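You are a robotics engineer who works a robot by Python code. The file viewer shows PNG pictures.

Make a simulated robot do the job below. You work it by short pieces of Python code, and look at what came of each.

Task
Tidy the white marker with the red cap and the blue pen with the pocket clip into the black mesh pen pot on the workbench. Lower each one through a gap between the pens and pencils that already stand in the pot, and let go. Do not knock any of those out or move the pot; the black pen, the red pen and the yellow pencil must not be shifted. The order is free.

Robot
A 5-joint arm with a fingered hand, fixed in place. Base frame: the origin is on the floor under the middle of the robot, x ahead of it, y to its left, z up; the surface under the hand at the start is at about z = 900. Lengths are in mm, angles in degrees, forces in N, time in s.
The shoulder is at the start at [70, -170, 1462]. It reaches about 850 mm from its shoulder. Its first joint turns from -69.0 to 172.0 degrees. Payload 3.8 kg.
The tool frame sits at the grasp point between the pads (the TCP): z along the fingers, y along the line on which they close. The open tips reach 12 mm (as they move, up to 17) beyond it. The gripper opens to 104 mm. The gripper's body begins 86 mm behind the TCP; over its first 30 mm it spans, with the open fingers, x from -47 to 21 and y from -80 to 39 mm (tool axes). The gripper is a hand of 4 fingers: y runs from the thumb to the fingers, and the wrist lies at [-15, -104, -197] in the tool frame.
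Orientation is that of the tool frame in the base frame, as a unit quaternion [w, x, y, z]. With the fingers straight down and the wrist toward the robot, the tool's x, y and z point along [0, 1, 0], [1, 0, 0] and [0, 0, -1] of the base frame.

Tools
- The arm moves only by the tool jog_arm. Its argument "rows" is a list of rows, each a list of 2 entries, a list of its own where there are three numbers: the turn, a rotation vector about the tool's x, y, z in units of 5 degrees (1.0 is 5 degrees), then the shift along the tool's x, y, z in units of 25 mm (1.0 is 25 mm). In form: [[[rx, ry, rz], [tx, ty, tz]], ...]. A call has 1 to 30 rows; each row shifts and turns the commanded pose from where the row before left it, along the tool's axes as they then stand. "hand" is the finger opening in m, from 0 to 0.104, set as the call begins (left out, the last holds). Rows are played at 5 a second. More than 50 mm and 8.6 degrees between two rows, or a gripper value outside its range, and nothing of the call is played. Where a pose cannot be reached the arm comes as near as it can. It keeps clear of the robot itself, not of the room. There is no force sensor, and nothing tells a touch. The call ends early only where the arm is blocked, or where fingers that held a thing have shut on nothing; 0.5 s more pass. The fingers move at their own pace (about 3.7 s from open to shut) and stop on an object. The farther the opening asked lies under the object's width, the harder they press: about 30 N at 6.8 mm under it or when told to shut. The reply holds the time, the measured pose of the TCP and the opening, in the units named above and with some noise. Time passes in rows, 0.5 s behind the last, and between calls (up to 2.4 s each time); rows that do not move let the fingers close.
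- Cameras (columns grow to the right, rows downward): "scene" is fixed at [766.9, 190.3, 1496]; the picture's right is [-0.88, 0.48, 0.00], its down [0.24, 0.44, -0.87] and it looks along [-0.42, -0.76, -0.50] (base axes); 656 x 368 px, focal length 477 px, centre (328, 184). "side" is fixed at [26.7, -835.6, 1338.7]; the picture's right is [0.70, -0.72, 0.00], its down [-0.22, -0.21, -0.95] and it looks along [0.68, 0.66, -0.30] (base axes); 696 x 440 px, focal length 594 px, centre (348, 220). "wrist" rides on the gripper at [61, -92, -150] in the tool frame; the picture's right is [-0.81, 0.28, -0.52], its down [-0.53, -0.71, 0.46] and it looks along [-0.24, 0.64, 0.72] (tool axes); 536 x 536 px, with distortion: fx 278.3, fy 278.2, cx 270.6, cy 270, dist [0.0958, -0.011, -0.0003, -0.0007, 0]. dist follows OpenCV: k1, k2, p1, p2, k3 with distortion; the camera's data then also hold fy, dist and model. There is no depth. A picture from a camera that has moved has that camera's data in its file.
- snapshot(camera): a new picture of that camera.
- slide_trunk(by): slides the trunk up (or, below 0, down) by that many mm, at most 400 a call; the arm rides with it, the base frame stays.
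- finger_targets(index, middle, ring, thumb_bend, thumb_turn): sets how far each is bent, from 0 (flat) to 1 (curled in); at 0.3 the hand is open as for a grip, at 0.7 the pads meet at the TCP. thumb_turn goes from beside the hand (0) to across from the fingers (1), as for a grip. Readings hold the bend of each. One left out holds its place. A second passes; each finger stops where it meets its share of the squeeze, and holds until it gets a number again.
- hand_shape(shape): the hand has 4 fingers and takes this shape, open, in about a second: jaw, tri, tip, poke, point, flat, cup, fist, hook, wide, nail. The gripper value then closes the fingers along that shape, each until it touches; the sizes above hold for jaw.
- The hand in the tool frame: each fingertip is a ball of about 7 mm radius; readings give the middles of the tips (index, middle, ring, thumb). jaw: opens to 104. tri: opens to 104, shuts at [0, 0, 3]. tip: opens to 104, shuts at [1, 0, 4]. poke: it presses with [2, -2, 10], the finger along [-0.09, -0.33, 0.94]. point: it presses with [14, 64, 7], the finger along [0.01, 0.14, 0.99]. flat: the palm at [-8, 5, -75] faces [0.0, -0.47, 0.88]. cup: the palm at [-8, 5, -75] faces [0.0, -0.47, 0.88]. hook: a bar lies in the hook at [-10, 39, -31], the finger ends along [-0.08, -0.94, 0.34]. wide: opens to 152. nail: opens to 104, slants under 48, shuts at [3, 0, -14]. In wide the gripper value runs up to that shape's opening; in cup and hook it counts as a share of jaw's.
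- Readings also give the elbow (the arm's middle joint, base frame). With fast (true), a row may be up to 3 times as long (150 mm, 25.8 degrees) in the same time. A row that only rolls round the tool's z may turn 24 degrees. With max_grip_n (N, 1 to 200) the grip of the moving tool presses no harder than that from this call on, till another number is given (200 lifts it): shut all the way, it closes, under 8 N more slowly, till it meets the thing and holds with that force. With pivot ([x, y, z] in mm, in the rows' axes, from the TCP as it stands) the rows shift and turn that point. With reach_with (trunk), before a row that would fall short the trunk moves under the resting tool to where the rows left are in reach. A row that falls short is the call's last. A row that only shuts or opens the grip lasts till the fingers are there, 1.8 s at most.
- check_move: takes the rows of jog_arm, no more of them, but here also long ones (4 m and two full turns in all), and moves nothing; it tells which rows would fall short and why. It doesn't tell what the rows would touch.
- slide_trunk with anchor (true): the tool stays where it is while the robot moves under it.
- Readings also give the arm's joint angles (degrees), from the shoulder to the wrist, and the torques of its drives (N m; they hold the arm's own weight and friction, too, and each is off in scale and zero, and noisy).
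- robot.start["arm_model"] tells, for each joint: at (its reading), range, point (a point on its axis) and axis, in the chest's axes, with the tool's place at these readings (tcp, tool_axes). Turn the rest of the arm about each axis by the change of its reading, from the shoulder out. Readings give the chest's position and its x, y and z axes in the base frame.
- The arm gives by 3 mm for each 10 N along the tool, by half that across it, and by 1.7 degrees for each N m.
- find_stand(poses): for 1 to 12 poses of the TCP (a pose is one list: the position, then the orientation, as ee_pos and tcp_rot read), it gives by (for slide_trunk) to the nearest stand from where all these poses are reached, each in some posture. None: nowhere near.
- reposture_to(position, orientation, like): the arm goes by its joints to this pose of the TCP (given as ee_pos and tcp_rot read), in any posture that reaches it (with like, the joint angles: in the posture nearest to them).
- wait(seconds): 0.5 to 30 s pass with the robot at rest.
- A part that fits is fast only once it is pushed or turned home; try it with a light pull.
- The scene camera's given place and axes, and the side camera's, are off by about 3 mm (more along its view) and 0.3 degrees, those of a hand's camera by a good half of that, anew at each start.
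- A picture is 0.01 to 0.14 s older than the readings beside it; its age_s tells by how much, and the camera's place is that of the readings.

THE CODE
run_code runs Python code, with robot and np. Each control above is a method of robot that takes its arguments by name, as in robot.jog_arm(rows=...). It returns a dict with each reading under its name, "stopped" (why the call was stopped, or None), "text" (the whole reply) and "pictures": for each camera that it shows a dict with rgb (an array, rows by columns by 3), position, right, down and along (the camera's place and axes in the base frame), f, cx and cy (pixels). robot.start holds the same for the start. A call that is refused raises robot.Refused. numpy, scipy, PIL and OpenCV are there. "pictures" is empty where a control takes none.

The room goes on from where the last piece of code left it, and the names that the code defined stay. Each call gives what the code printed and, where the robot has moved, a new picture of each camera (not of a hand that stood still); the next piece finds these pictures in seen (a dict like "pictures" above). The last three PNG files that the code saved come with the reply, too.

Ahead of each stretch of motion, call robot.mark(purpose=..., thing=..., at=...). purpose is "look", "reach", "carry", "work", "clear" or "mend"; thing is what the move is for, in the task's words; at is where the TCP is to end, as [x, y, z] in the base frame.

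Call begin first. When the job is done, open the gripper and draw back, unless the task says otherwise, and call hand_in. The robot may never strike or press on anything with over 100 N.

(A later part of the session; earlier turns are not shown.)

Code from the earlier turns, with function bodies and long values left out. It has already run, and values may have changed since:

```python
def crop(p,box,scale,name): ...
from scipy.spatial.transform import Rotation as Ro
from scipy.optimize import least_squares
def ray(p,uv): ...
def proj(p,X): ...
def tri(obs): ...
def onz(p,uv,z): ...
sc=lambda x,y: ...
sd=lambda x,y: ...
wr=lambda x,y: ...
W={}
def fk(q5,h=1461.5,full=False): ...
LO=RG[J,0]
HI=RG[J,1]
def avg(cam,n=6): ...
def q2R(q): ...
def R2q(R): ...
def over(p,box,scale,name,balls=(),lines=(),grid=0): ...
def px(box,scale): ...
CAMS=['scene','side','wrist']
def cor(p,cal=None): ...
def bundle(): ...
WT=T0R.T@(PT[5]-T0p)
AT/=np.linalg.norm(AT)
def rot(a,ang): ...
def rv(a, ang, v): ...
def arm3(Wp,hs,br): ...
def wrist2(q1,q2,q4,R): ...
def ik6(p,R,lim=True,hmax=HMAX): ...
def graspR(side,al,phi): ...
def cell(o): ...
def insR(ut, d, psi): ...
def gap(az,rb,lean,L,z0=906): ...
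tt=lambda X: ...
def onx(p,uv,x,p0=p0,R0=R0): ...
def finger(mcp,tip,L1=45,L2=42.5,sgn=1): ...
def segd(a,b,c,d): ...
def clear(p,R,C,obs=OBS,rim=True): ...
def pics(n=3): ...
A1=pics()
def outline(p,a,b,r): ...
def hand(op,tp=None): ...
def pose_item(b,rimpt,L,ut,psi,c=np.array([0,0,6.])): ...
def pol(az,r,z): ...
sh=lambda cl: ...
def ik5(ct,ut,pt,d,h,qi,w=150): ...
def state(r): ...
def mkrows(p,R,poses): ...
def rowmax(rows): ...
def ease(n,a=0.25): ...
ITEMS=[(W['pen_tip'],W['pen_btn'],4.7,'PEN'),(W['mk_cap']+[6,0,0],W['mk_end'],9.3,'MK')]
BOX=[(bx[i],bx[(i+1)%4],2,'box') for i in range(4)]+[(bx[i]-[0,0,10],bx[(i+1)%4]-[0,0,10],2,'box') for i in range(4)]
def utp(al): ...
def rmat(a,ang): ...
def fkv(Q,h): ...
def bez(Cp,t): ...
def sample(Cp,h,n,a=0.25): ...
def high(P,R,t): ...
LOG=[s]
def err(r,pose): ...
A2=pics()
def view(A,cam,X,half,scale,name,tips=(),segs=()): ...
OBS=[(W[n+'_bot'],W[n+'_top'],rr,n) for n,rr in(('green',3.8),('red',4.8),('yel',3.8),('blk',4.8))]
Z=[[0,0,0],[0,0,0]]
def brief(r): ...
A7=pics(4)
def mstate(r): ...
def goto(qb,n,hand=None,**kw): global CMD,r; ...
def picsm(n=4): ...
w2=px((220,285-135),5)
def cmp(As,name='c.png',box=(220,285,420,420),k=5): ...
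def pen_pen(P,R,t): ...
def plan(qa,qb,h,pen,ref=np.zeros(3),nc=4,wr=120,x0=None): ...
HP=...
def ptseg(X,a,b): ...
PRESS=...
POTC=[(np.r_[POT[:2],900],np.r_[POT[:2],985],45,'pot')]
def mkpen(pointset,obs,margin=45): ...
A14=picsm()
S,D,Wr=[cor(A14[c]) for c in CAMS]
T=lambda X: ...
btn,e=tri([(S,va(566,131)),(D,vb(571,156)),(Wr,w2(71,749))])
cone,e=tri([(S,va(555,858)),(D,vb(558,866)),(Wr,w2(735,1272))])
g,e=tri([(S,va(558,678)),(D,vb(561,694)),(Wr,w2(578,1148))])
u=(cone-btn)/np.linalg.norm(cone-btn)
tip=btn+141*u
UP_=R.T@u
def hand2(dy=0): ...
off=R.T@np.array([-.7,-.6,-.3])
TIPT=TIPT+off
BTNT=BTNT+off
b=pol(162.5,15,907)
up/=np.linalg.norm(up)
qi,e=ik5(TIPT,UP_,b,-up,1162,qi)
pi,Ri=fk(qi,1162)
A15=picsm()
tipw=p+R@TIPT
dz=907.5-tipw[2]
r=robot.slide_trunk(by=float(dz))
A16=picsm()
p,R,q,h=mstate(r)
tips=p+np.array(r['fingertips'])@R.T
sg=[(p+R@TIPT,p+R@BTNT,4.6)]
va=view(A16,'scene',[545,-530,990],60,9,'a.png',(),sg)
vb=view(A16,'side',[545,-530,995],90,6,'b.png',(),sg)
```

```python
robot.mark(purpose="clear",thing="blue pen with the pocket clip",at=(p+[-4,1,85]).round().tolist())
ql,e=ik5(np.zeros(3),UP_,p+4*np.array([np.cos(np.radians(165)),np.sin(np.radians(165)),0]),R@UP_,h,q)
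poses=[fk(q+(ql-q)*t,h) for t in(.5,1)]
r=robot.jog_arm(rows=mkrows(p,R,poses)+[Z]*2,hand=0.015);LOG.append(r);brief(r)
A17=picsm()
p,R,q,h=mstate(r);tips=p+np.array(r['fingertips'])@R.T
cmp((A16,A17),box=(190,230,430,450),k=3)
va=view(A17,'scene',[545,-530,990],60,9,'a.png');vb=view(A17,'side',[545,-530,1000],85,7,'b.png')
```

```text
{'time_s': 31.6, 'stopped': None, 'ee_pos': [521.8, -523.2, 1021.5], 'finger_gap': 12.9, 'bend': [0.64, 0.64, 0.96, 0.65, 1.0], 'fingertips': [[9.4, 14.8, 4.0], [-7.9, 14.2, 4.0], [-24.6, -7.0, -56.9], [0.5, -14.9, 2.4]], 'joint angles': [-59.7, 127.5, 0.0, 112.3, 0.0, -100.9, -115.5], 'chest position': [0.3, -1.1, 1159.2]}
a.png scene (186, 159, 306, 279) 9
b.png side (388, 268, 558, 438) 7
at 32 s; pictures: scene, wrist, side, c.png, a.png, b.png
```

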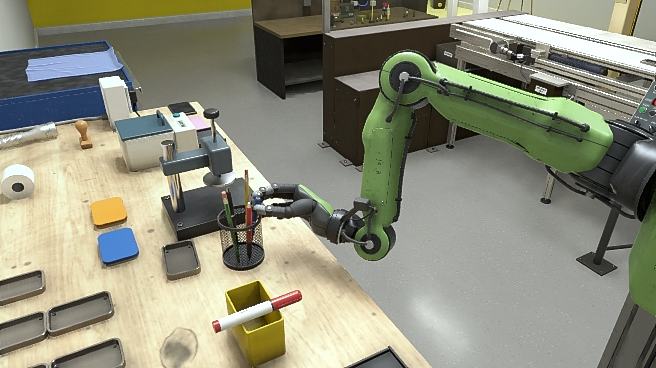

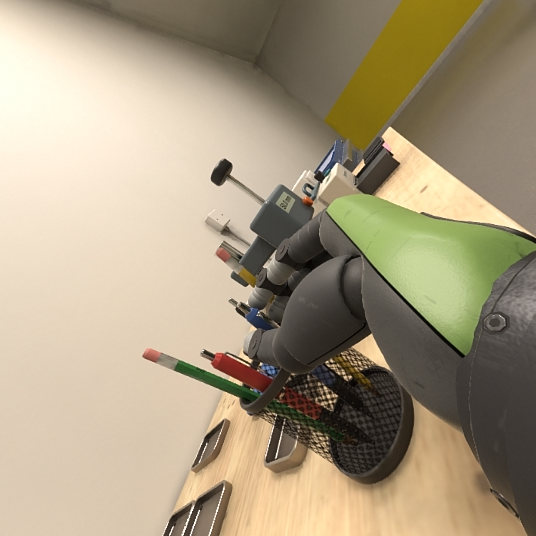

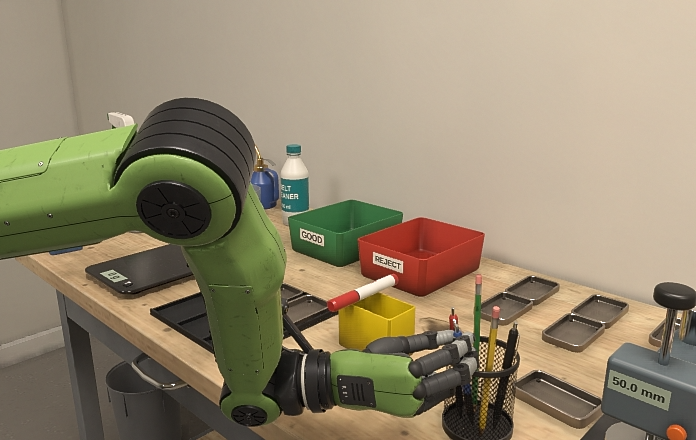

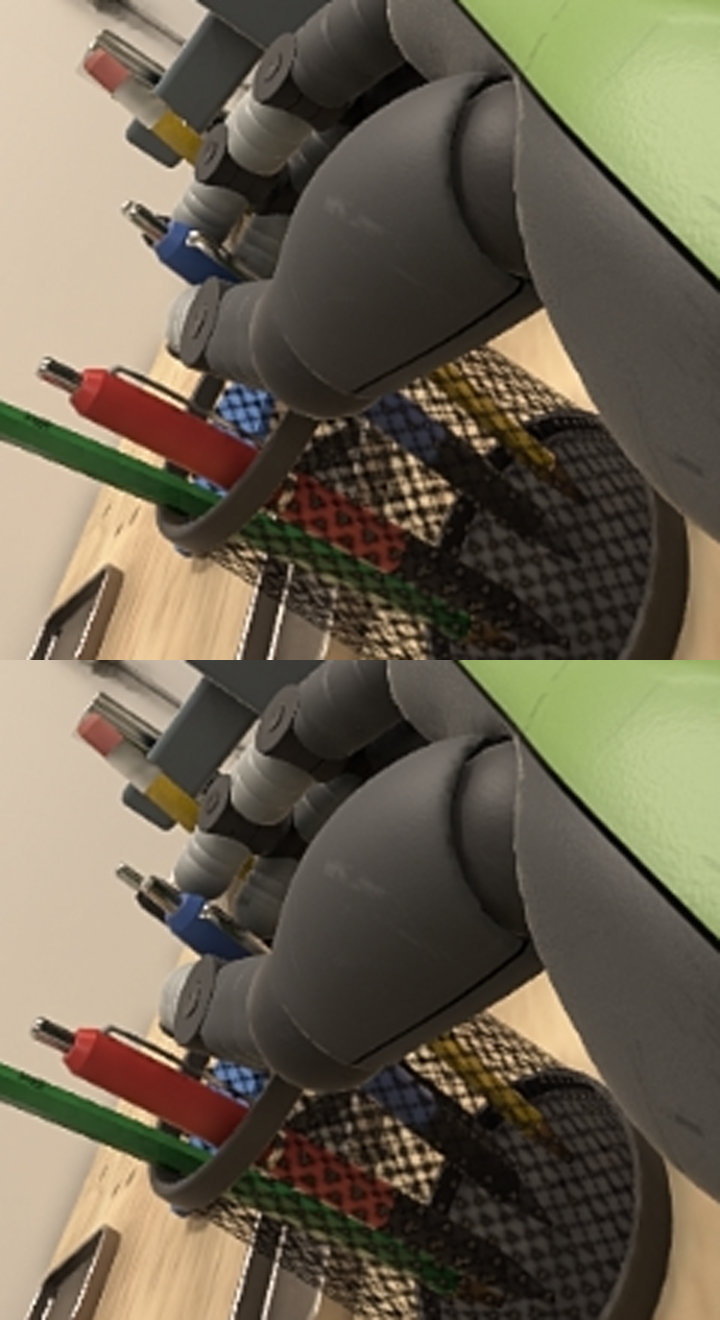

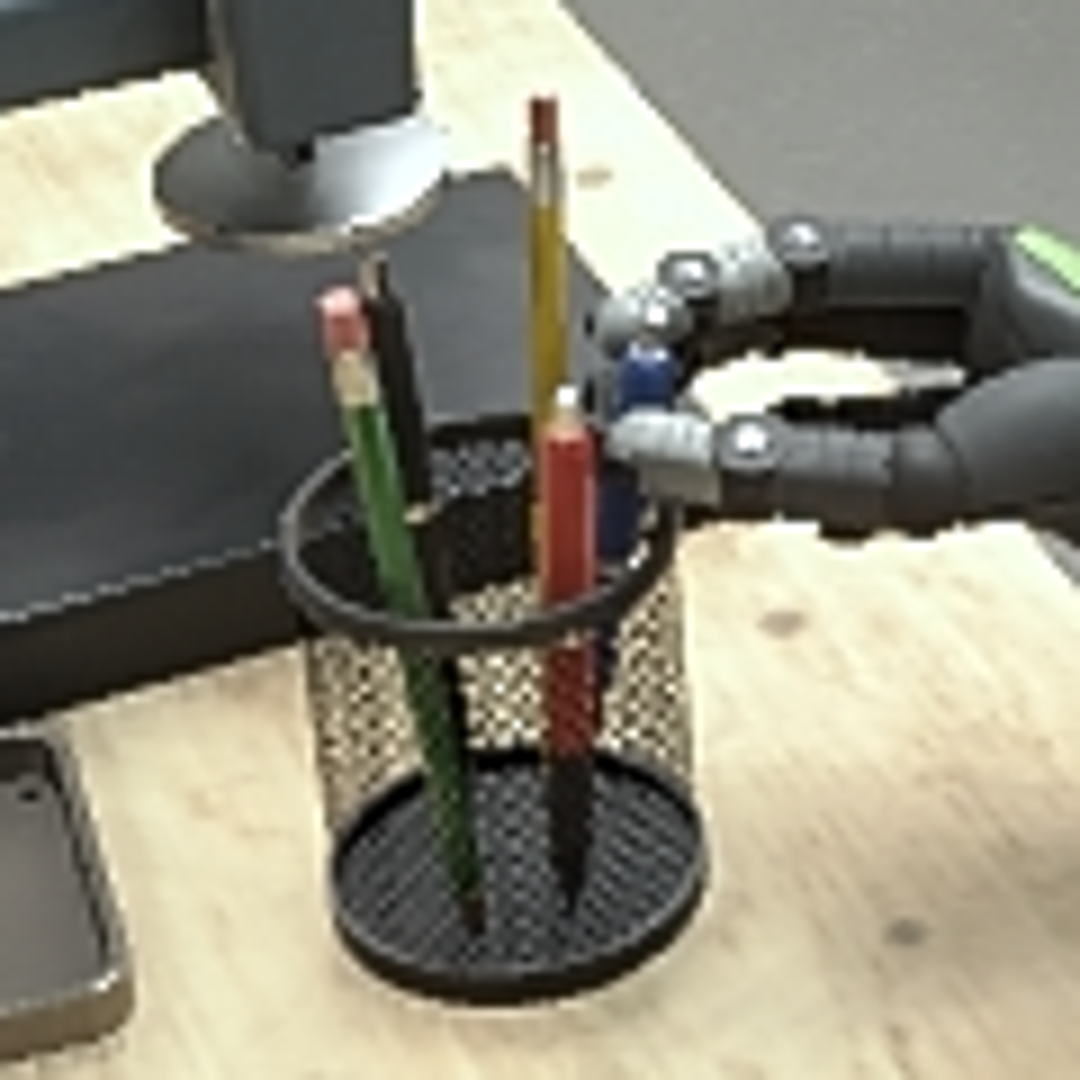

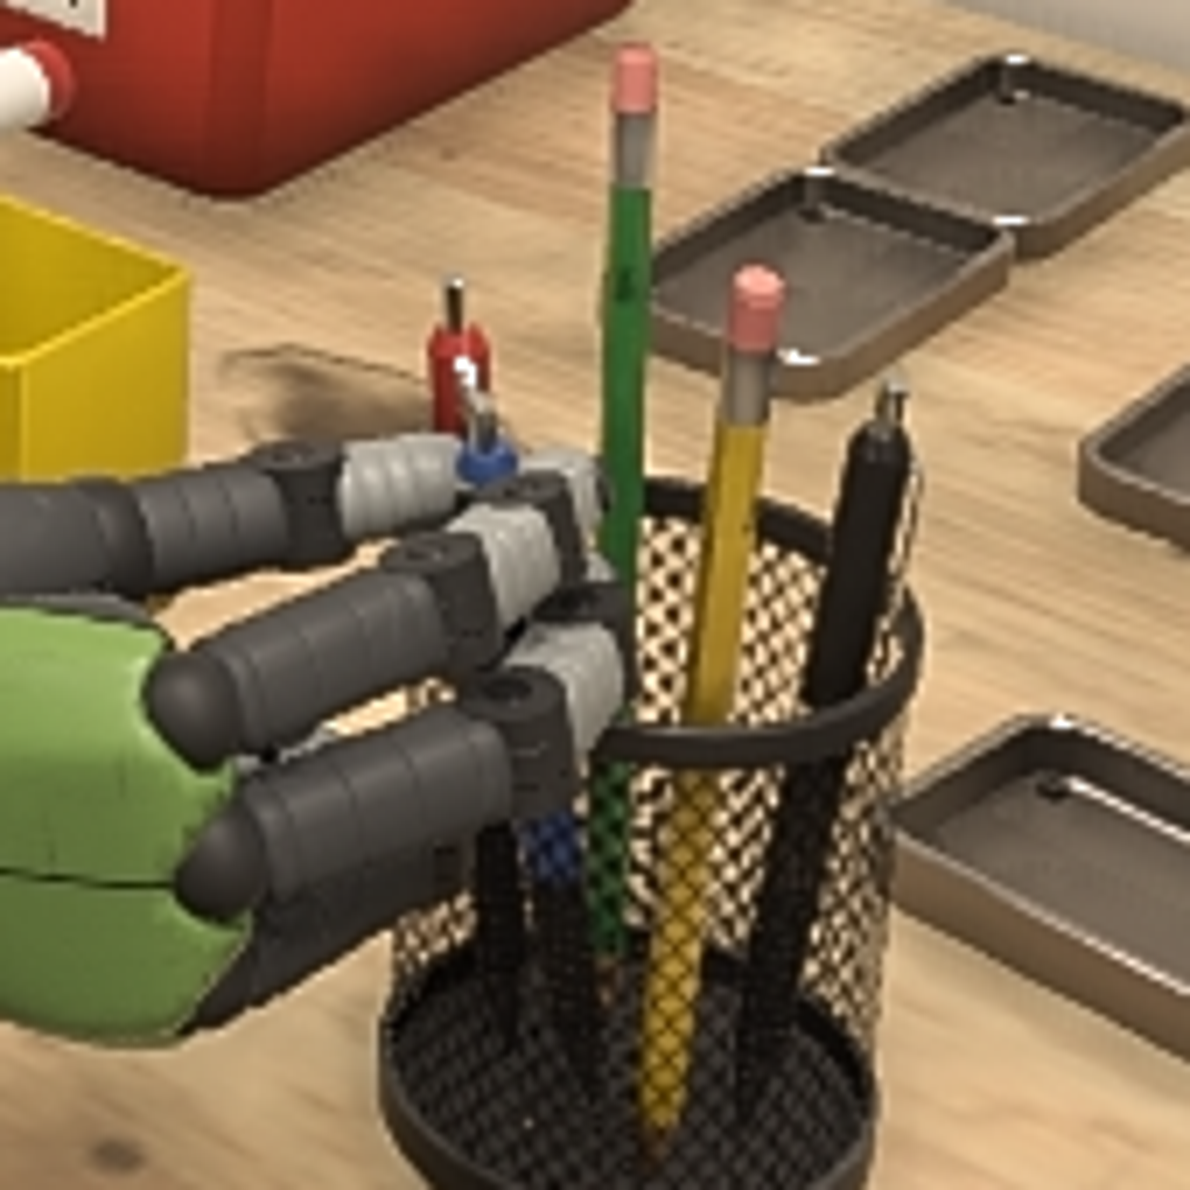

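```python
S,D,Wr=[cor(A17[c]) for c in CAMS]
bt,e=tri([(S,va(655,310)),(D,vb(482,402)),(Wr,(190+147/3,230+(884-660)/3))]);print('blue top',bt,e,R.T@(bt-p))
bb=onz(Wr,(190+552/3,230+(1228-660)/3),904);print(bb)
BLUE=[(bb,bt,4.6,'blue')]
# marker clip end, seen in three wrist views
o=[(cor(A1['wrist']),(270/8,185+487/8)),(cor(A2['wrist']),(161+599/5,251+838/5)),(cor(A7['wrist']),(176+620/4,266+852/4))]
X,e=tri(o);print('clip end',X,e,np.degrees(np.arctan2(X[2]-984.5,X[1]+306)),np.hypot(X[2]-984.5,X[1]+306))
dm=W['mk_end']-W['mk_cap'];dm[2]=0;dm/=np.linalg.norm(dm);print(W['mk_cap'],W['mk_end'])
CT=np.array([0,1.0,3.7]);GM=np.array([560.5,-305.9,984.8])
ut=lambda a:np.array([np.sin(np.radians(a)),0,np.cos(np.radians(a))])
for a in(-12,-6,0,6,12):
    out=[]
    for th in range(40,141,10):
        y=-np.array([0,np.cos(np.radians(th)),np.sin(np.radians(th))]);y-=dm*(y@dm);y/=np.linalg.norm(y)
        RR=np.array([dm,y,np.cross(dm,y)]).T@np.array([ut(a),[0,1,0],np.cross(ut(a),[0,1,0])])
        for x in ik6(GM-RR@CT,RR): out.append((th,x.round().astype(int).tolist()))
    print('alpha',a)
    for x in out: print('   grasp',x)
    for psi in(-30,-25,-20,-15,-10,-5,0,5,10):
        pp,RR=pose_item(pol(345,15,908),pol(345,26.5,997),116.5,ut(a),psi,CT)
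        o=[x.round().astype(int).tolist() for x in ik6(pp,RR) if x[5]>1100]
        if o: print('   ins',psi,sh(clear(pp,RR,hand2(9),OBS+BLUE)),o)
```

```text
blue top [ 520.04 -522.21 1041.03] [array([0.  , 1.04]), array([0.12, 0.38]), array([-1.95, -2.7 ])] [21.07  2.27 -0.16]
[ 549.76 -530.88  904.  ]
clip end [ 585.25 -296.65  985.03] [array([0.84, 0.32]), array([ 0.69, -0.04]), array([-1.03,  1.43])] 3.233872706341711 9.362622469047592
[ 544.63 -305.57  984.7 ] [ 677.24 -306.48  984.51]
alpha -12
   grasp (80, [14, 20, 131, -93, -168, 1175])
   grasp (90, [-2, 17, 109, -56, -159, 1366])
   grasp (110, [-36, 139, 130, -36, -17, 1146])
   grasp (120, [-30, 132, 128, -27, -16, 1130])
   grasp (130, [-25, 125, 126, -18, -14, 1119])
   grasp (140, [-22, 118, 124, -11, -12, 1109])
   ins -25 [(6.5, 'ring2', 'blk'), (7.5, 'ring3', 'blk'), (14.6, 'mid3', 'rim')] [[-63, 132, 58, 26, 160, 1300]]
   ins -20 [(8.0, 'ring2', 'blk'), (9.0, 'ring3', 'blk'), (14.7, 'mid3', 'rim')] [[-60, 131, 56, 33, 155, 1269]]
   ins -15 [(9.8, 'ring2', 'blk'), (10.8, 'ring3', 'blk'), (14.8, 'mid3', 'rim')] [[-57, 131, 52, 40, 151, 1233]]
   ins -10 [(11.8, 'ring2', 'blk'), (12.8, 'ring3', 'blk'), (13.4, 'th2', 'blk')] [[-54, 132, 46, 51, 148, 1182]]
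alpha -6
   grasp (80, [-2, 19, 114, -60, -168, 1327])
   grasp (90, [-45, 146, 130, -50, -30, 1171])
   grasp (100, [-36, 138, 130, -39, -30, 1144])
   grasp (110, [-31, 131, 129, -30, -29, 1129])
   grasp (120, [-26, 124, 128, -22, -27, 1118])
   grasp (130, [-23, 118, 126, -15, -24, 1110])
   grasp (140, [-20, 112, 124, -8, -21, 1102])
   ins -20 [(10.7, 'ring2', 'blk'), (11.7, 'ring3', 'blk'), (15.5, 'mid3', 'rim')] [[-66, 133, 57, 25, 154, 1317]]
   ins -15 [(12.1, 'ring2', 'blk'), (13.1, 'ring3', 'blk'), (15.6, 'mid3', 'rim')] [[-62, 133, 55, 31, 149, 1287]]
   ins -10 [(13.7, 'ring2', 'blk'), (14.5, 'th3', 'blk'), (14.7, 'ring3', 'blk')] [[-59, 132, 53, 38, 145, 1254]]
   ins -5 [(12.6, 'th3', 'blk'), (13.0, 'th2', 'blk'), (15.5, 'ring2', 'blk')] [[-57, 132, 48, 46, 141, 1214]]
   ins 0 [(10.4, 'th2', 'blk'), (10.8, 'th3', 'blk'), (15.8, 'mid3', 'rim')] [[-53, 136, 32, 67, 141, 1100], [-53, 135, 37, 62, 139, 1132]]
alpha 0
   grasp (60, [13, 24, 132, -91, 172, 1162])
   grasp (80, [-46, 145, 130, -51, -42, 1173])
   grasp (90, [-37, 137, 131, -41, -42, 1146])
   grasp (100, [-32, 130, 129, -32, -41, 1131])
   grasp (110, [-27, 124, 128, -24, -39, 1121])
   grasp (120, [-24, 117, 126, -17, -37, 1114])
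   grasp (130, [-21, 111, 124, -10, -33, 1106])
   grasp (140, [-18, 105, 122, -4, -29, 1098])
   ins -10 [(14.5, 'th3', 'blk'), (16.1, 'ring2', 'blk'), (16.5, 'mid3', 'rim')] [[-65, 134, 56, 28, 143, 1307]]
   ins -5 [(12.6, 'th3', 'blk'), (15.0, 'th2', 'blk'), (16.5, 'idx3', 'rim')] [[-62, 133, 54, 34, 138, 1277]]
   ins 0 [(10.8, 'th3', 'blk'), (12.5, 'th2', 'blk'), (16.4, 'idx3', 'rim')] [[-59, 133, 52, 41, 134, 1243]]
   ins 5 [(8.9, 'th3', 'blk'), (10.0, 'th2', 'blk'), (16.4, 'idx3', 'rim')] [[-56, 133, 47, 50, 130, 1198]]
alpha 6
   grasp (50, [15, 25, 132, -93, 161, 1153])
   grasp (60, [-1, 23, 119, -66, 171, 1291])
   grasp (70, [-48, 145, 130, -53, -54, 1183])
   grasp (80, [-39, 137, 130, -42, -55, 1155])
   grasp (90, [-33, 130, 129, -33, -54, 1140])
   grasp (100, [-29, 123, 127, -25, -52, 1129])
   grasp (110, [-26, 117, 126, -17, -49, 1121])
   grasp (120, [-22, 111, 124, -11, -46, 1113])
   grasp (130, [-19, 105, 122, -4, -42, 1104])
   grasp (140, [-16, 99, 120, 1, -37, 1095])
   ins 0 [(10.8, 'th3', 'blk'), (14.6, 'th2', 'blk'), (15.5, 'idx3', 'rim')] [[-63, 134, 57, 29, 131, 1297]]
   ins 5 [(8.9, 'th3', 'blk'), (12.1, 'th2', 'blk'), (15.4, 'idx3', 'rim')] [[-60, 133, 55, 35, 127, 1267]]
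   ins 10 [(7.1, 'th3', 'blk'), (9.5, 'th2', 'blk'), (15.4, 'idx3', 'rim')] [[-57, 133, 52, 42, 122, 1233]]
alpha 12
   grasp (40, [20, 26, 133, -99, 148, 1129])
   grasp (50, [1, 24, 122, -72, 160, 1272])
   grasp (60, [-52, 146, 128, -55, -64, 1206])
   grasp (60, [-3, 16, 88, -33, 163, 1473])
   grasp (70, [-42, 137, 129, -44, -65, 1172])
   grasp (80, [-36, 130, 128, -34, -65, 1154])
   grasp (90, [-31, 123, 127, -25, -63, 1142])
   grasp (100, [-28, 117, 125, -18, -61, 1133])
   grasp (110, [-25, 111, 123, -10, -57, 1123])
   grasp (120, [-21, 106, 121, -4, -53, 1112])
   grasp (130, [-18, 100, 119, 2, -49, 1100])
   grasp (140, [-15, 95, 118, 7, -44, 1088])
   ins 5 [(8.9, 'th3', 'blk'), (14.1, 'th2', 'blk'), (14.5, 'idx3', 'rim')] [[-64, 134, 60, 23, 124, 1313]]
   ins 10 [(7.1, 'th3', 'blk'), (11.6, 'th2', 'blk'), (14.4, 'idx3', 'rim')] [[-60, 133, 59, 28, 119, 1286]]
at 32 s; pictures: none, as the robot has not moved
```

```python
print('blue tip by side',onz(D,vb(600,1112),904))
BLUE=[(np.array([546.5,-531,904.]),bt,4.6,'blue')]
AL=4;UT=ut(AL);CT=np.array([0,1.2,3.7]);GM=np.array([560.5,-305.8,985.3])
qg,e=ik5(CT,UT,GM,dm,h,[-39,137,130,-42,-52]);pg,Rg=fk(qg,h);print(qg,e,pg,'thumb at',np.degrees(np.arctan2(-Rg[2,1],-Rg[1,1])))
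qp,e=ik5(CT,UT,GM-34*dm,dm,h,qg);print(qp,e,fk(qp,h,True)[2][2:4])
back=np.array([np.cos(np.radians(160)),np.sin(np.radians(160)),0])
qq=q.copy();P1=[]
for bk,dz in((0,3),(0,10),(0,20),(0,31),(1,42),(4,51),(11,57),(19,59)):
    qq,e=ik5(np.zeros(3),UP_,p+bk*back+[0,0,dz],R@UP_,h,qq);P1.append(fk(qq,h))
    print(qq.round(),round(e,2),sh(clear(*P1[-1],hand2(4),OBS))[:2],sh(clear(*P1[-1],hand2(4),BLUE))[:1])
q_mid=qq
ENV=OBS+BLUE+POTC+ITEMS[1:]+BOX[:4]+PRESS
def mkpen(pointset,obs,margin=45,zfloor=925):
    def f(P,R,t):
        o=[]
        for x,r1 in pointset:
            X=P+R@x
            for a,b,r2,_ in obs:
                d=ptseg(X,a,b)-r1-r2;m=np.minimum(margin,np.minimum(d[0]+150*t,d[-1]+100*(1-t)));o.append(0.7*np.maximum(0,m-d))
            o.append(np.maximum(0,zfloor+r1-X[:,2]))
        return np.concatenate(o)
    return f
import inspect
def plan(qa,qb,h,pen,ref=np.zeros(3),nc=4,wr=120):
    t=np.linspace(0,1,41)
    def f(x):
        Q=bez(np.vstack([qa,x.reshape(-1,5),qb]),t);P,R=fkv(Q,h)
        dR=Ro.from_matrix(np.transpose(R[:-1],(0,2,1))@R[1:]).as_rotvec()
        return np.r_[np.diff(P+R@ref,axis=0).ravel(),wr*dR.ravel(),1.5*np.diff(Q,axis=0).ravel(),3*np.diff(P,2,axis=0).ravel(),
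            3*np.maximum(0,LO+3-Q).ravel(),3*np.maximum(0,Q-HI+3).ravel(),3*np.maximum(0,Q[:,2]-139),3*np.maximum(0,-106-Q[:,3]),pen(P,R,t)]
    x0=np.array([qa+(qb-qa)*(i+1)/(nc+1) for i in range(nc)]).ravel()
    return np.vstack([qa,least_squares(f,x0).x.reshape(-1,5),qb])
Cp=plan(q_mid,qp,h,mkpen(HP,ENV,30));Q,P2=sample(Cp,h,17,0.25)
for qq,(pp,RR) in zip(Q,P2): print(qq.round(),pp.round(),sh(clear(pp,RR,hand2(13),ENV))[:1])
rows=mkrows(p,R,P1+P2+[(pg,Rg)]);print(rowmax(rows));print(robot.check_move(rows=rows)['text'])
print(sh(clear(pg,Rg,hand2(13),ENV)))
```

```text
blue tip by side [ 549.58 -533.43  904.  ]
[-40.72 139.27 130.39 -45.15 -50.69] 4.225289202325039e-13 [ 556.81 -305.82  986.53] thumb at 80.08972094489104
[-34.67 122.79 135.45 -42.2  -59.31] 2.000900050738099 [[ 199.21 -454.35 1293.8 ]
 [ 324.28 -302.1  1087.98]]
[ -59.  127.  113. -101. -116.] 0.0 [(8.0, 'th3', 'red'), (9.7, 'mid3', 'yel')] [(1.5, 'idx3', 'blue')]
[ -57.  127.  113. -101. -118.] 0.0 [(8.0, 'th3', 'red'), (9.9, 'mid3', 'yel')] [(2.0, 'idx3', 'blue')]
[ -55.  126.  114. -100. -120.] 0.0 [(8.2, 'th3', 'red'), (10.2, 'mid3', 'yel')] [(2.8, 'mid3', 'blue')]
[ -52.  125.  115. -100. -122.] 0.0 [(9.1, 'th3', 'red'), (10.4, 'mid2', 'yel')] [(3.8, 'mid3', 'blue')]
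[ -50.  124.  116. -100. -124.] 0.0 [(11.4, 'mid2', 'yel'), (11.8, 'mid3', 'yel')] [(8.6, 'mid3', 'blue')]
[ -47.  122.  118. -100. -127.] 0.0 [(14.5, 'mid2', 'yel'), (14.7, 'mid3', 'yel')] [(15.0, 'mid3', 'blue')]
[ -45.  121.  120. -101. -129.] 0.0 [(21.0, 'mid3', 'yel'), (21.6, 'mid2', 'yel')] [(20.3, 'mid3', 'blue')]
[ -44.  120.  121. -103. -130.] 0.0 [(27.9, 'mid3', 'yel'), (29.8, 'mid2', 'yel')] [(24.0, 'mid3', 'blue')]
[ -44.  120.  122. -103. -129.] [ 503. -512. 1079.] [(26.4, 'mid3', 'yel')]
[ -43.  120.  124. -102. -127.] [ 502. -502. 1078.] [(23.8, 'mid3', 'blue')]
[ -41.  119.  127. -101. -124.] [ 500. -487. 1075.] [(22.4, 'mid3', 'blue')]
[ -40.  119.  130.  -98. -119.] [ 500. -471. 1070.] [(24.9, 'mid2', 'blue')]
[ -40.  119.  132.  -95. -115.] [ 502. -455. 1062.] [(31.2, 'mid2', 'blue')]
[ -39.  119.  133.  -91. -110.] [ 504. -441. 1054.] [(41.7, 'idx3', 'red')]
[ -39.  119.  135.  -87. -105.] [ 507. -426. 1045.] [(48.4, 'idx3', 'red')]
[ -38.  119.  135.  -82. -100.] [ 509. -412. 1037.] [(58.3, 'mid2', 'pot')]
[-38. 119. 136. -78. -94.] [ 511. -398. 1028.] [(67.3, 'idx2', 'pot')]
[-37. 119. 137. -73. -89.] [ 513. -383. 1020.] [(58.8, 'mid3', 'box')]
[-37. 119. 137. -68. -84.] [ 515. -368. 1013.] [(53.3, 'mid3', 'box')]
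[-37. 120. 137. -63. -78.] [ 516. -354. 1006.] [(39.6, 'mid3', 'MK')]
[-36. 120. 137. -58. -73.] [ 518. -339.  999.] [(25.4, 'mid3', 'MK')]
[-36. 121. 137. -52. -68.] [ 519. -326.  993.] [(16.2, 'mid3', 'MK')]
[-35. 122. 136. -47. -63.] [ 521. -315.  989.] [(13.9, 'mid3', 'MK')]
[-35. 123. 136. -43. -60.] [ 523. -308.  986.] [(15.1, 'mid3', 'MK')]
[-35. 123. 135. -42. -59.] [ 523. -305.  986.] [(15.4, 'idx3', 'MK')]
(np.float64(9.853228849242887), np.float64(33.526145140099615))
every row is in reach
fingertips at the last pose, as now bent (base frame): [[561.0, -318.0, 975.0], [560.0, -301.0, 972.0], [498.0, -284.0, 991.0], [559.0, -305.0, 1002.0]]
[(5.1, 'mid3', 'MK'), (6.1, 'idx3', 'MK'), (8.7, 'th3', 'MK')]
at 32 s; pictures: scene, wrist, side
```

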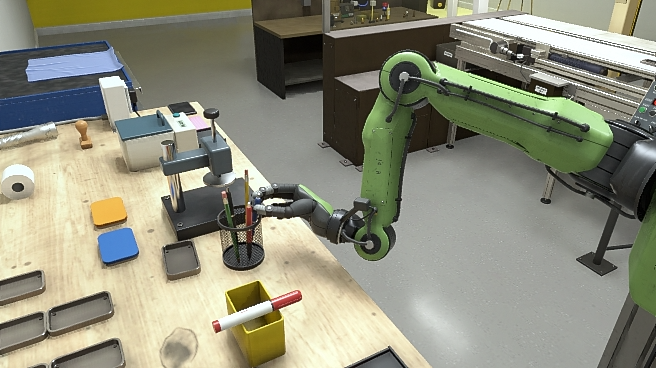

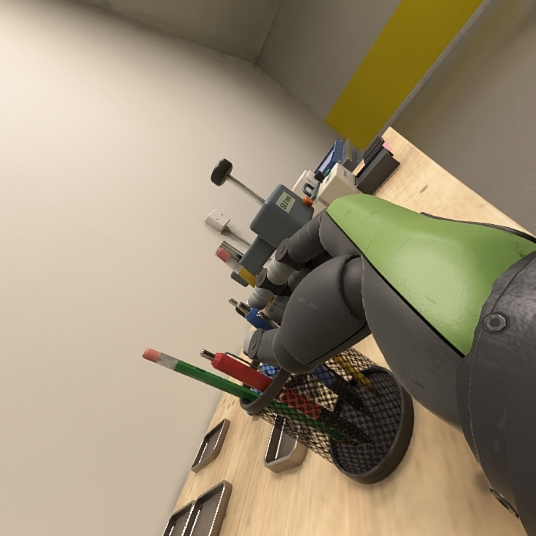

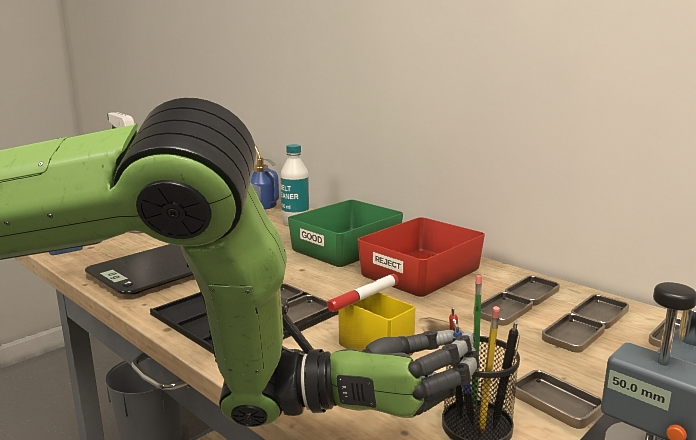

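```python
BLUE=[(np.array([549.6,-532,904.]),bt,4.6,'blue')]
robot.mark(purpose="clear",thing="blue pen with the pocket clip",at=P1[-1][0].round().tolist())
r=robot.jog_arm(rows=mkrows(p,R,P1));LOG.append(r);brief(r)
assert r['stopped'] is None and np.linalg.norm(state(r)[0]-P1[-1][0])<5
p,R,q,h=mstate(r)
Q,P2=sample(Cp,h,18,0.25);rows=mkrows(p,R,P2);print(rowmax(rows))
robot.mark(purpose="reach",thing="white marker with the red cap",at=pg.round().tolist())
r=robot.jog_arm(rows=rows,hand=0.032);LOG.append(r);brief(r);CMD=P2[-1]
print('model - cmd',mstate(r)[0]-CMD[0],'meas - cmd',state(r)[0]-CMD[0])
A18=picsm()
p,R,q,h=mstate(r);tips=p+np.array(r['fingertips'])@R.T;sg=[(W['mk_cap'],W['mk_end'],8.5)]
va=view(A18,'scene',[560,-306,985],55,9,'a.png',tips,sg);vb=view(A18,'side',[560,-306,985],55,9,'b.png',tips,sg);vc=view(A18,'wrist',[565,-306,985],90,6,'c.png',tips,sg)
```

```text
{'time_s': 33.6, 'stopped': None, 'ee_pos': [502.6, -517.8, 1079.3], 'finger_gap': 13.3, 'bend': [0.64, 0.64, 0.95, 0.65, 1.0], 'fingertips': [[9.5, 15.4, 4.2], [-7.9, 14.2, 4.0], [-24.7, -7.5, -54.9], [0.4, -15.1, 3.7]], 'joint angles': [-43.8, 119.8, 0.0, 121.3, 0.0, -102.4, -130.2], 'chest position': [0.1, -1.2, 1159.2]}
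(np.float64(7.0189253806124166), np.float64(16.29303444492009))
{'time_s': 37.4, 'stopped': None, 'ee_pos': [523.0, -306.4, 986.9], 'finger_gap': 30.3, 'bend': [0.58, 0.57, 0.95, 0.58, 1.0], 'fingertips': [[9.3, 23.5, 4.6], [-8.5, 22.6, 4.4], [-24.7, -7.5, -54.9], [-0.7, -24.1, 3.4]], 'joint angles': [-34.8, 123.2, 0.0, 135.6, 0.0, -42.5, -59.1], 'chest position': [0.5, -0.9, 1159.2]}
model - cmd [-0.33  0.7  -0.03] meas - cmd [-0.3  -1.22  1.17]
a.png scene (234, 243, 344, 353) 9
b.png side (285, 247, 395, 357) 9
c.png wrist (142, 248, 322, 428) 6
at 37 s; pictures: scene, wrist, side, a.png, b.png, c.png
```

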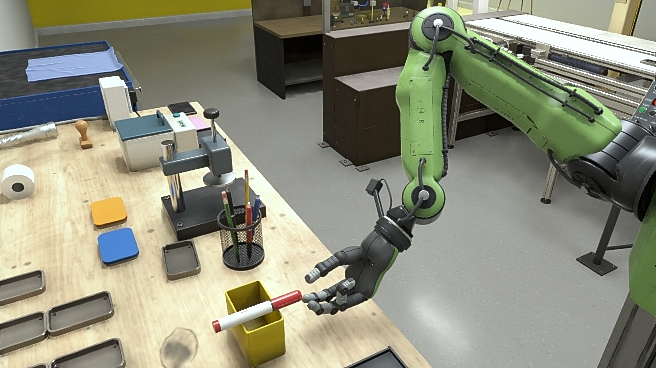

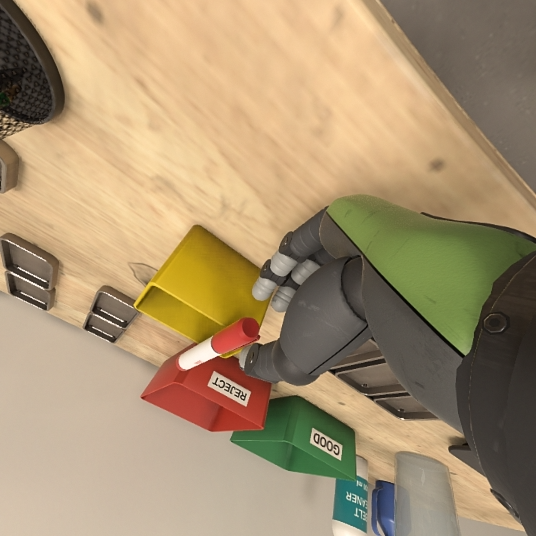

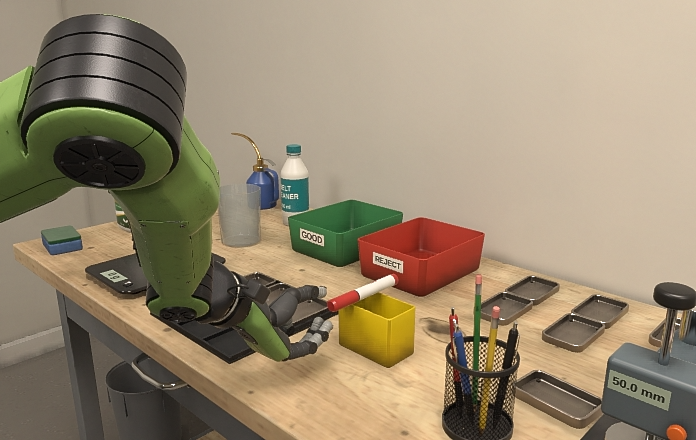

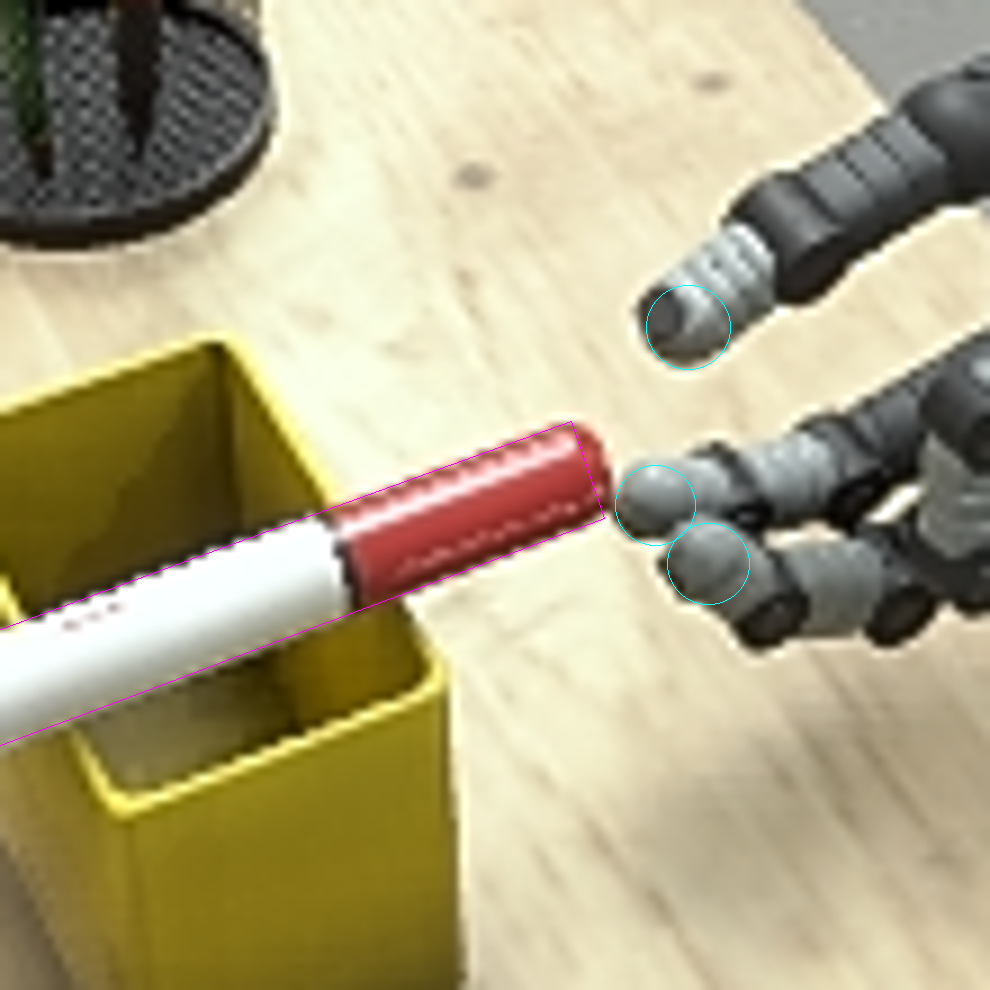

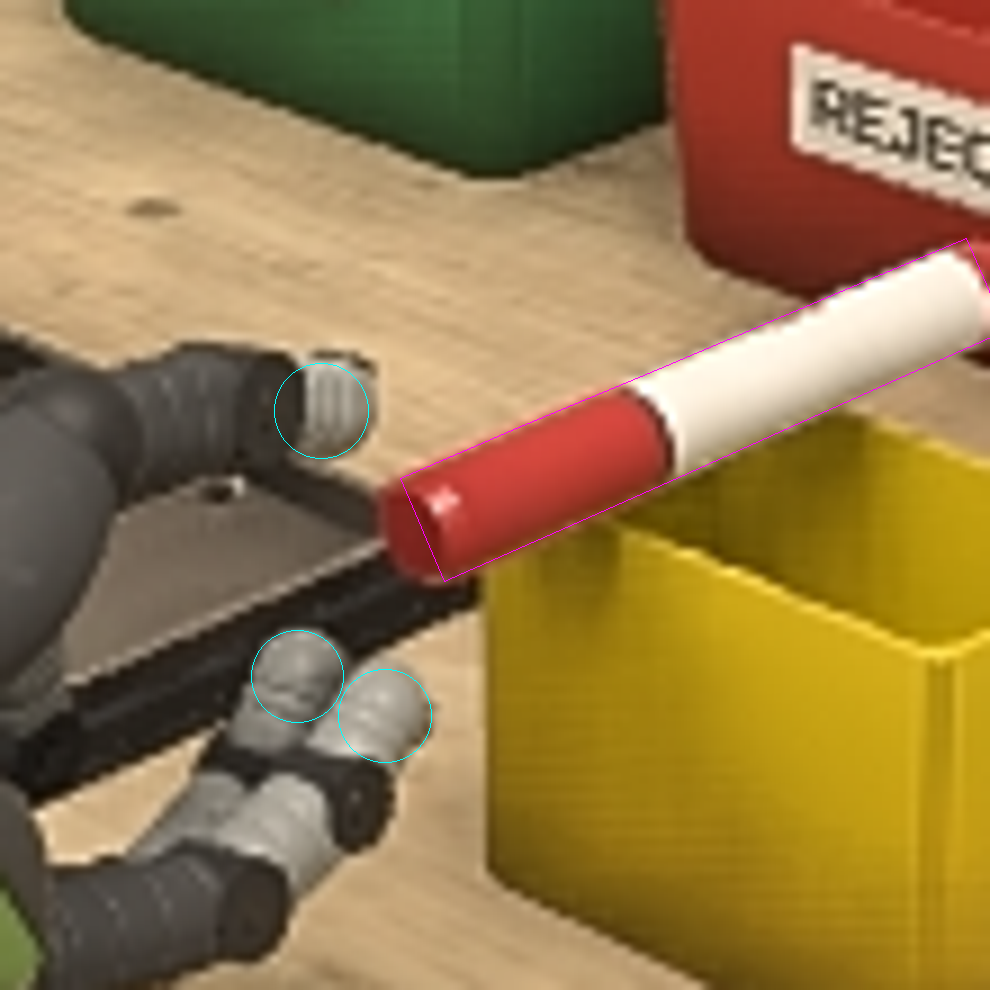

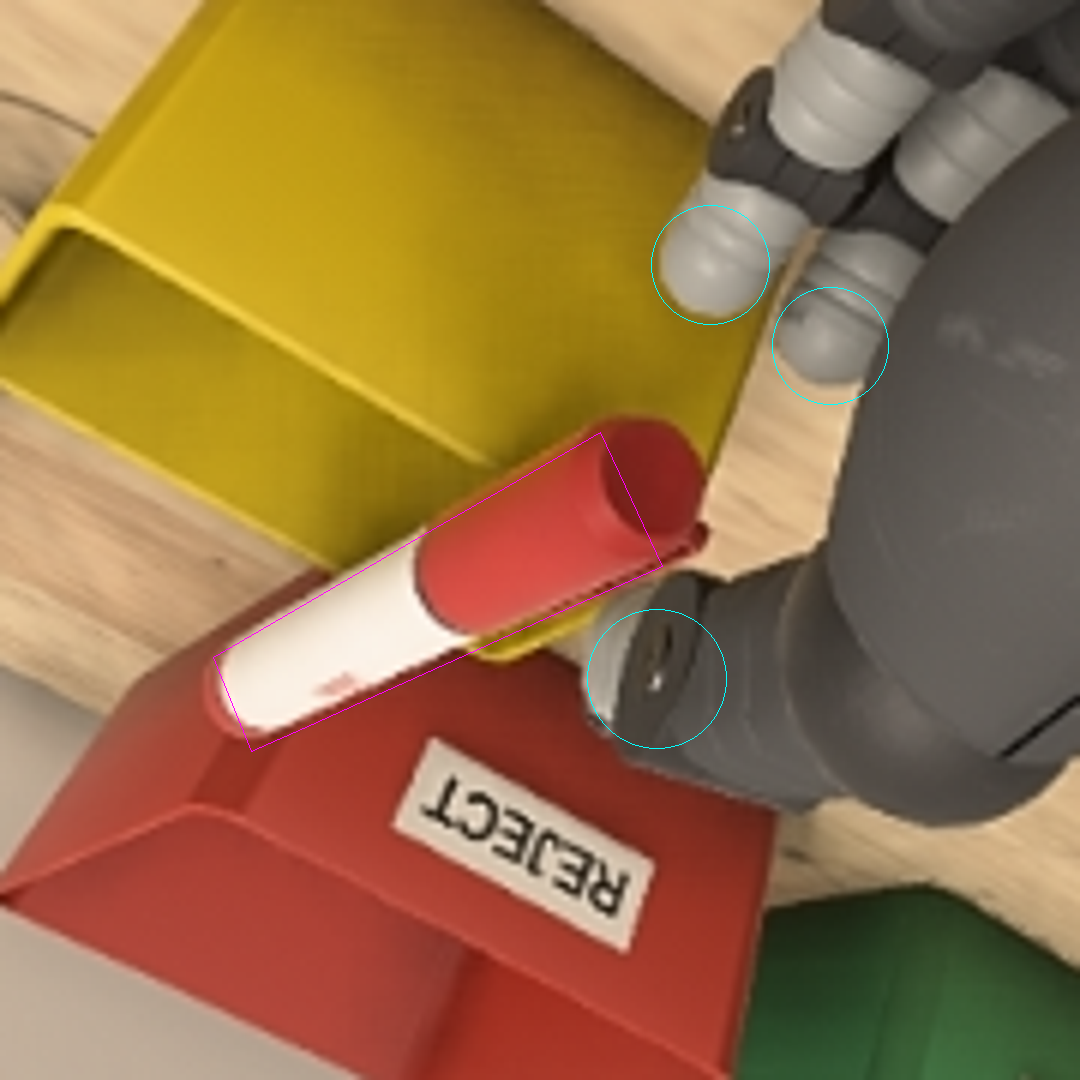

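```python
S,D,Wr=[cor(A18[c]) for c in CAMS]
def onX(P,uv,x):
    o,d=ray(P,uv);return o+d*(x-o[0])/d[0]
ce,e=tri([(S,va(597,467)),(D,vb(409,535)),(Wr,vc(652,477))]);print('cap end',ce,e)
c0=onX(Wr,vc(652,477),ce[0]);print(c0,[np.linalg.norm(onX(Wr,vc(*u),ce[0])-c0) for u in((603,445),(660,535),(702,490),(640,417))])
cp,e=tri([(Wr,vc(704,535)),(cor(A7['wrist']),(176+856/4,266+981/4)),(cor(A2['wrist']),(161+785/5,251+931/5)),(S,va(580,512))]);print('clip',cp,e)
for X in(cp,onX(Wr,vc(704,535),546)):print(X-c0,np.degrees(np.arctan2(X[2]-c0[2],X[1]-c0[1])))
vc2=view(A18,'wrist',[555,-306,985],35,14,'c.png')
va2=view(A18,'scene',[565,-306,985],25,18,'a.png')
```

```text
cap end [ 542.1  -305.51  983.72] [array([0.51, 0.23]), array([0.17, 0.67]), array([-1.12,  1.57])]
[ 542.1  -305.13  982.22] [np.float64(7.181297473165972), np.float64(6.747034275219796), np.float64(6.936864671344953), np.float64(7.222891913451532)]
clip [ 546.14 -296.65  984.83] [array([-3.33,  1.02]), array([-5.19, -1.03]), array([-0.29, -1.12]), array([ 2.54, -0.78])]
[4.04 8.48 2.61] 17.116977773335094
[ 3.9  10.64  0.62] 3.312682995308038
c.png wrist (204, 300, 274, 370) 14
a.png scene (261, 274, 311, 324) 18
at 37 s; pictures: c.png, a.png
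```

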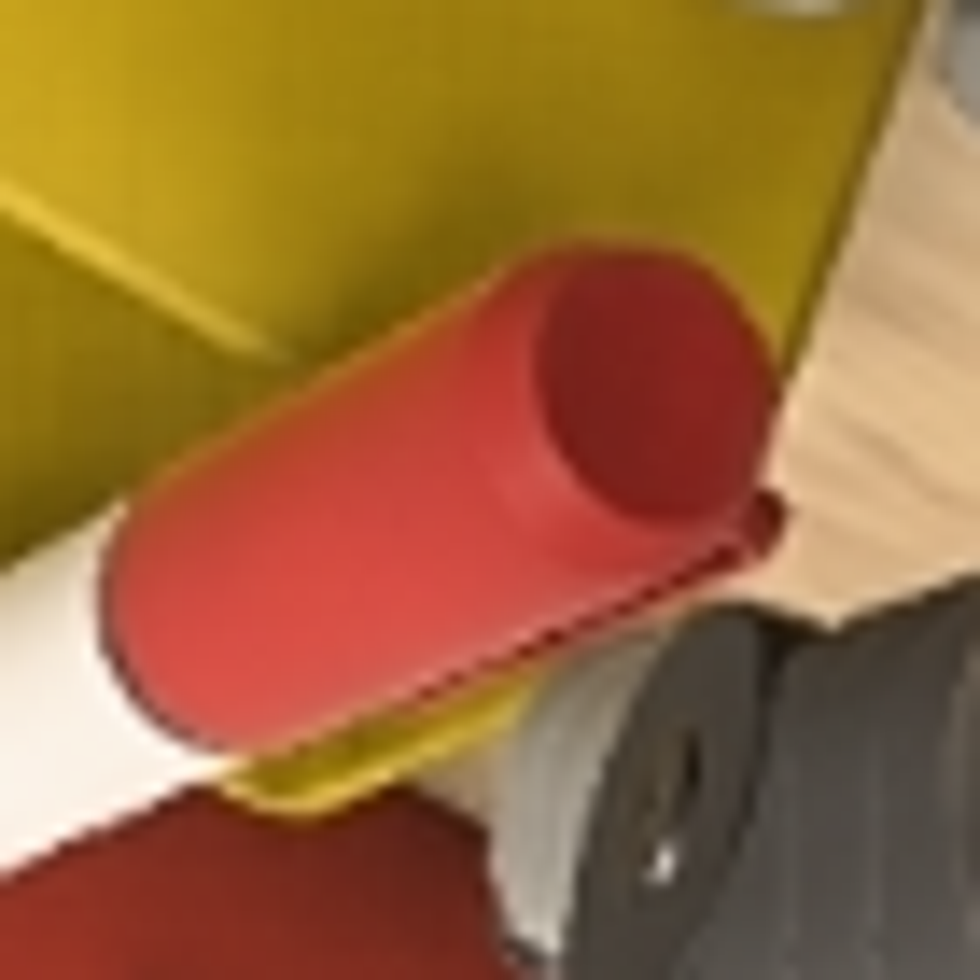

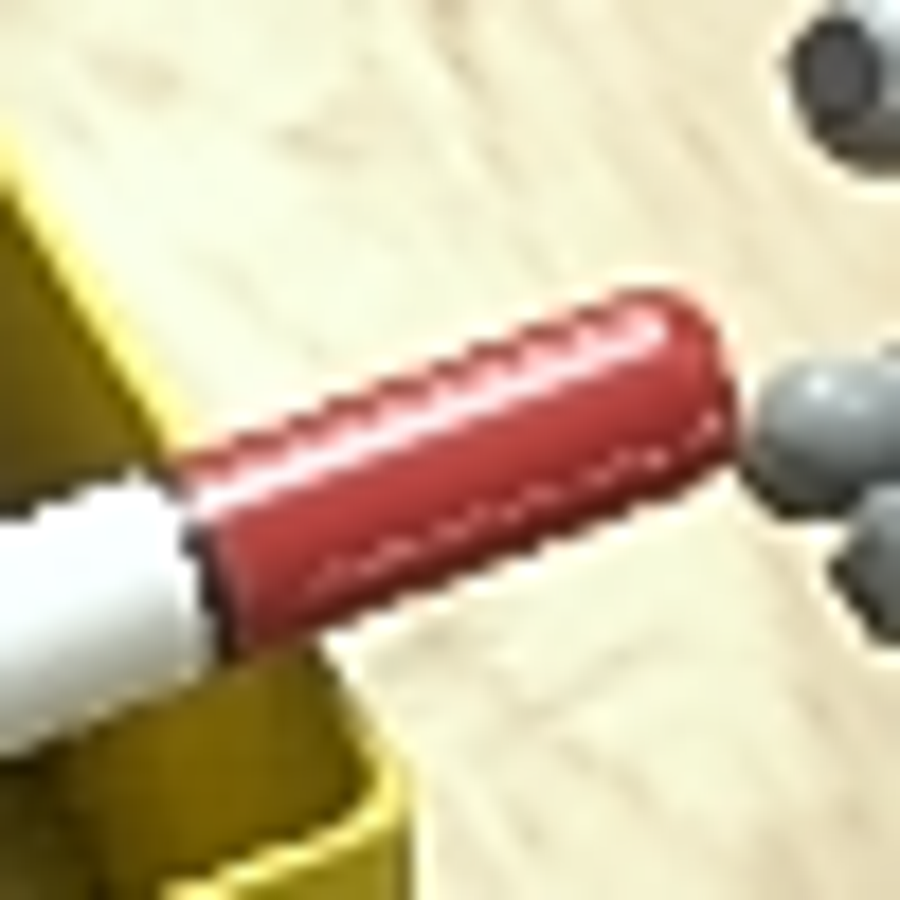

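```python
GM=np.array([559,-305.6,984.0]);CT=np.array([0,1.0,3.8])
qg,e=ik5(CT,UT,GM,dm,h,qg);pg,Rg=fk(qg,h);print(qg,e)
qq=q.copy();PS=[];c_now=p+R@CT
for t in ease(6,0.35):
    qq,e=ik5(CT,UT,c_now+(GM-c_now)*t,dm,h,q+(qg-q)*np.sqrt(t),w=60);PS.append(fk(qq,h));print(qq,round(e,2))
PJ=[fk(q+(qg-q)*t,h) for t in ease(6,0.35)]
print(np.array([a+b@CT for a,b in PJ]))
rows=mkrows(p,R,PJ);print(rowmax(rows))
dev=max(np.linalg.norm((a+b@CT-GM)[1:]) for a,b in PJ[2:]);print(dev)
if dev>2.5: rows=mkrows(p,R,PS)
r=robot.jog_arm(rows=rows);LOG.append(r);brief(r);CMD=(pg,Rg)
print('model - cmd',mstate(r)[0]-CMD[0],'meas - cmd',state(r)[0]-CMD[0])
assert np.linalg.norm(mstate(r)[0]-pg)<2.5
r=robot.jog_arm(rows=[Z]*7,hand=0.0,max_grip_n=6);LOG.append(r);brief(r)
A19=picsm()
p,R,q,h=mstate(r);tips=p+np.array(r['fingertips'])@R.T;sg=[(W['mk_cap'],W['mk_end'],8.5)]
va=view(A19,'scene',[595,-306,985],60,8,'a.png',tips,sg);vb=view(A19,'side',[595,-306,985],55,9,'b.png',tips,sg);vc=view(A19,'wrist',[580,-306,985],75,6,'c.png',tips,sg)
```

```text
[-41.04 139.35 130.7  -45.9  -50.97] 1.3230470557678897e-13
[-33.99 121.89 134.56 -39.49 -58.18] 0.27
[-37.03 129.51 134.44 -44.21 -56.22] 0.0
[-38.75 133.71 133.51 -45.8  -54.42] 0.0
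[-39.9  136.54 132.33 -46.13 -52.82] 0.0
[-40.73 138.6  131.18 -46.01 -51.49] 0.0
[-41.04 139.35 130.7  -45.9  -50.97] 0.0
[[ 529.08 -305.4   984.43]
 [ 535.01 -307.51  983.93]
 [ 541.96 -308.58  983.72]
 [ 549.28 -308.22  983.77]
 [ 556.15 -306.61  983.93]
 [ 559.   -305.6   984.  ]]
(np.float64(2.2718183797322973), np.float64(7.332410101855789))
2.9930335026418264
{'time_s': 39.0, 'stopped': None, 'ee_pos': [554.8, -305.6, 985.5], 'finger_gap': 30.3, 'bend': [0.58, 0.57, 0.95, 0.58, 1.0], 'fingertips': [[9.3, 23.5, 4.6], [-8.5, 22.6, 4.4], [-24.7, -7.5, -54.9], [-0.7, -24.1, 3.4]], 'joint angles': [-41.0, 139.4, 0.0, 130.5, 0.0, -45.8, -51.1], 'chest position': [0.4, -1.1, 1159.2]}
model - cmd [ 1.18 -0.54  0.8 ] meas - cmd [-0.41  0.05  0.47]
{'time_s': 41.4, 'stopped': None, 'ee_pos': [554.5, -305.4, 985.2], 'finger_gap': 10.6, 'bend': [0.65, 0.67, 1.0, 0.65, 1.0], 'fingertips': [[8.8, 13.5, 3.9], [-7.5, 11.1, 4.2], [-25.6, -5.0, -65.3], [0.7, -13.3, 3.2]], 'joint angles': [-41.1, 139.4, 0.0, 130.5, 0.0, -45.8, -51.1], 'chest position': [0.4, -1.1, 1159.2]}
a.png scene (208, 246, 328, 366) 8
b.png side (302, 239, 412, 349) 9
c.png wrist (176, 257, 326, 407) 6
at 41 s; pictures: scene, wrist, side, a.png, b.png, c.png
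```

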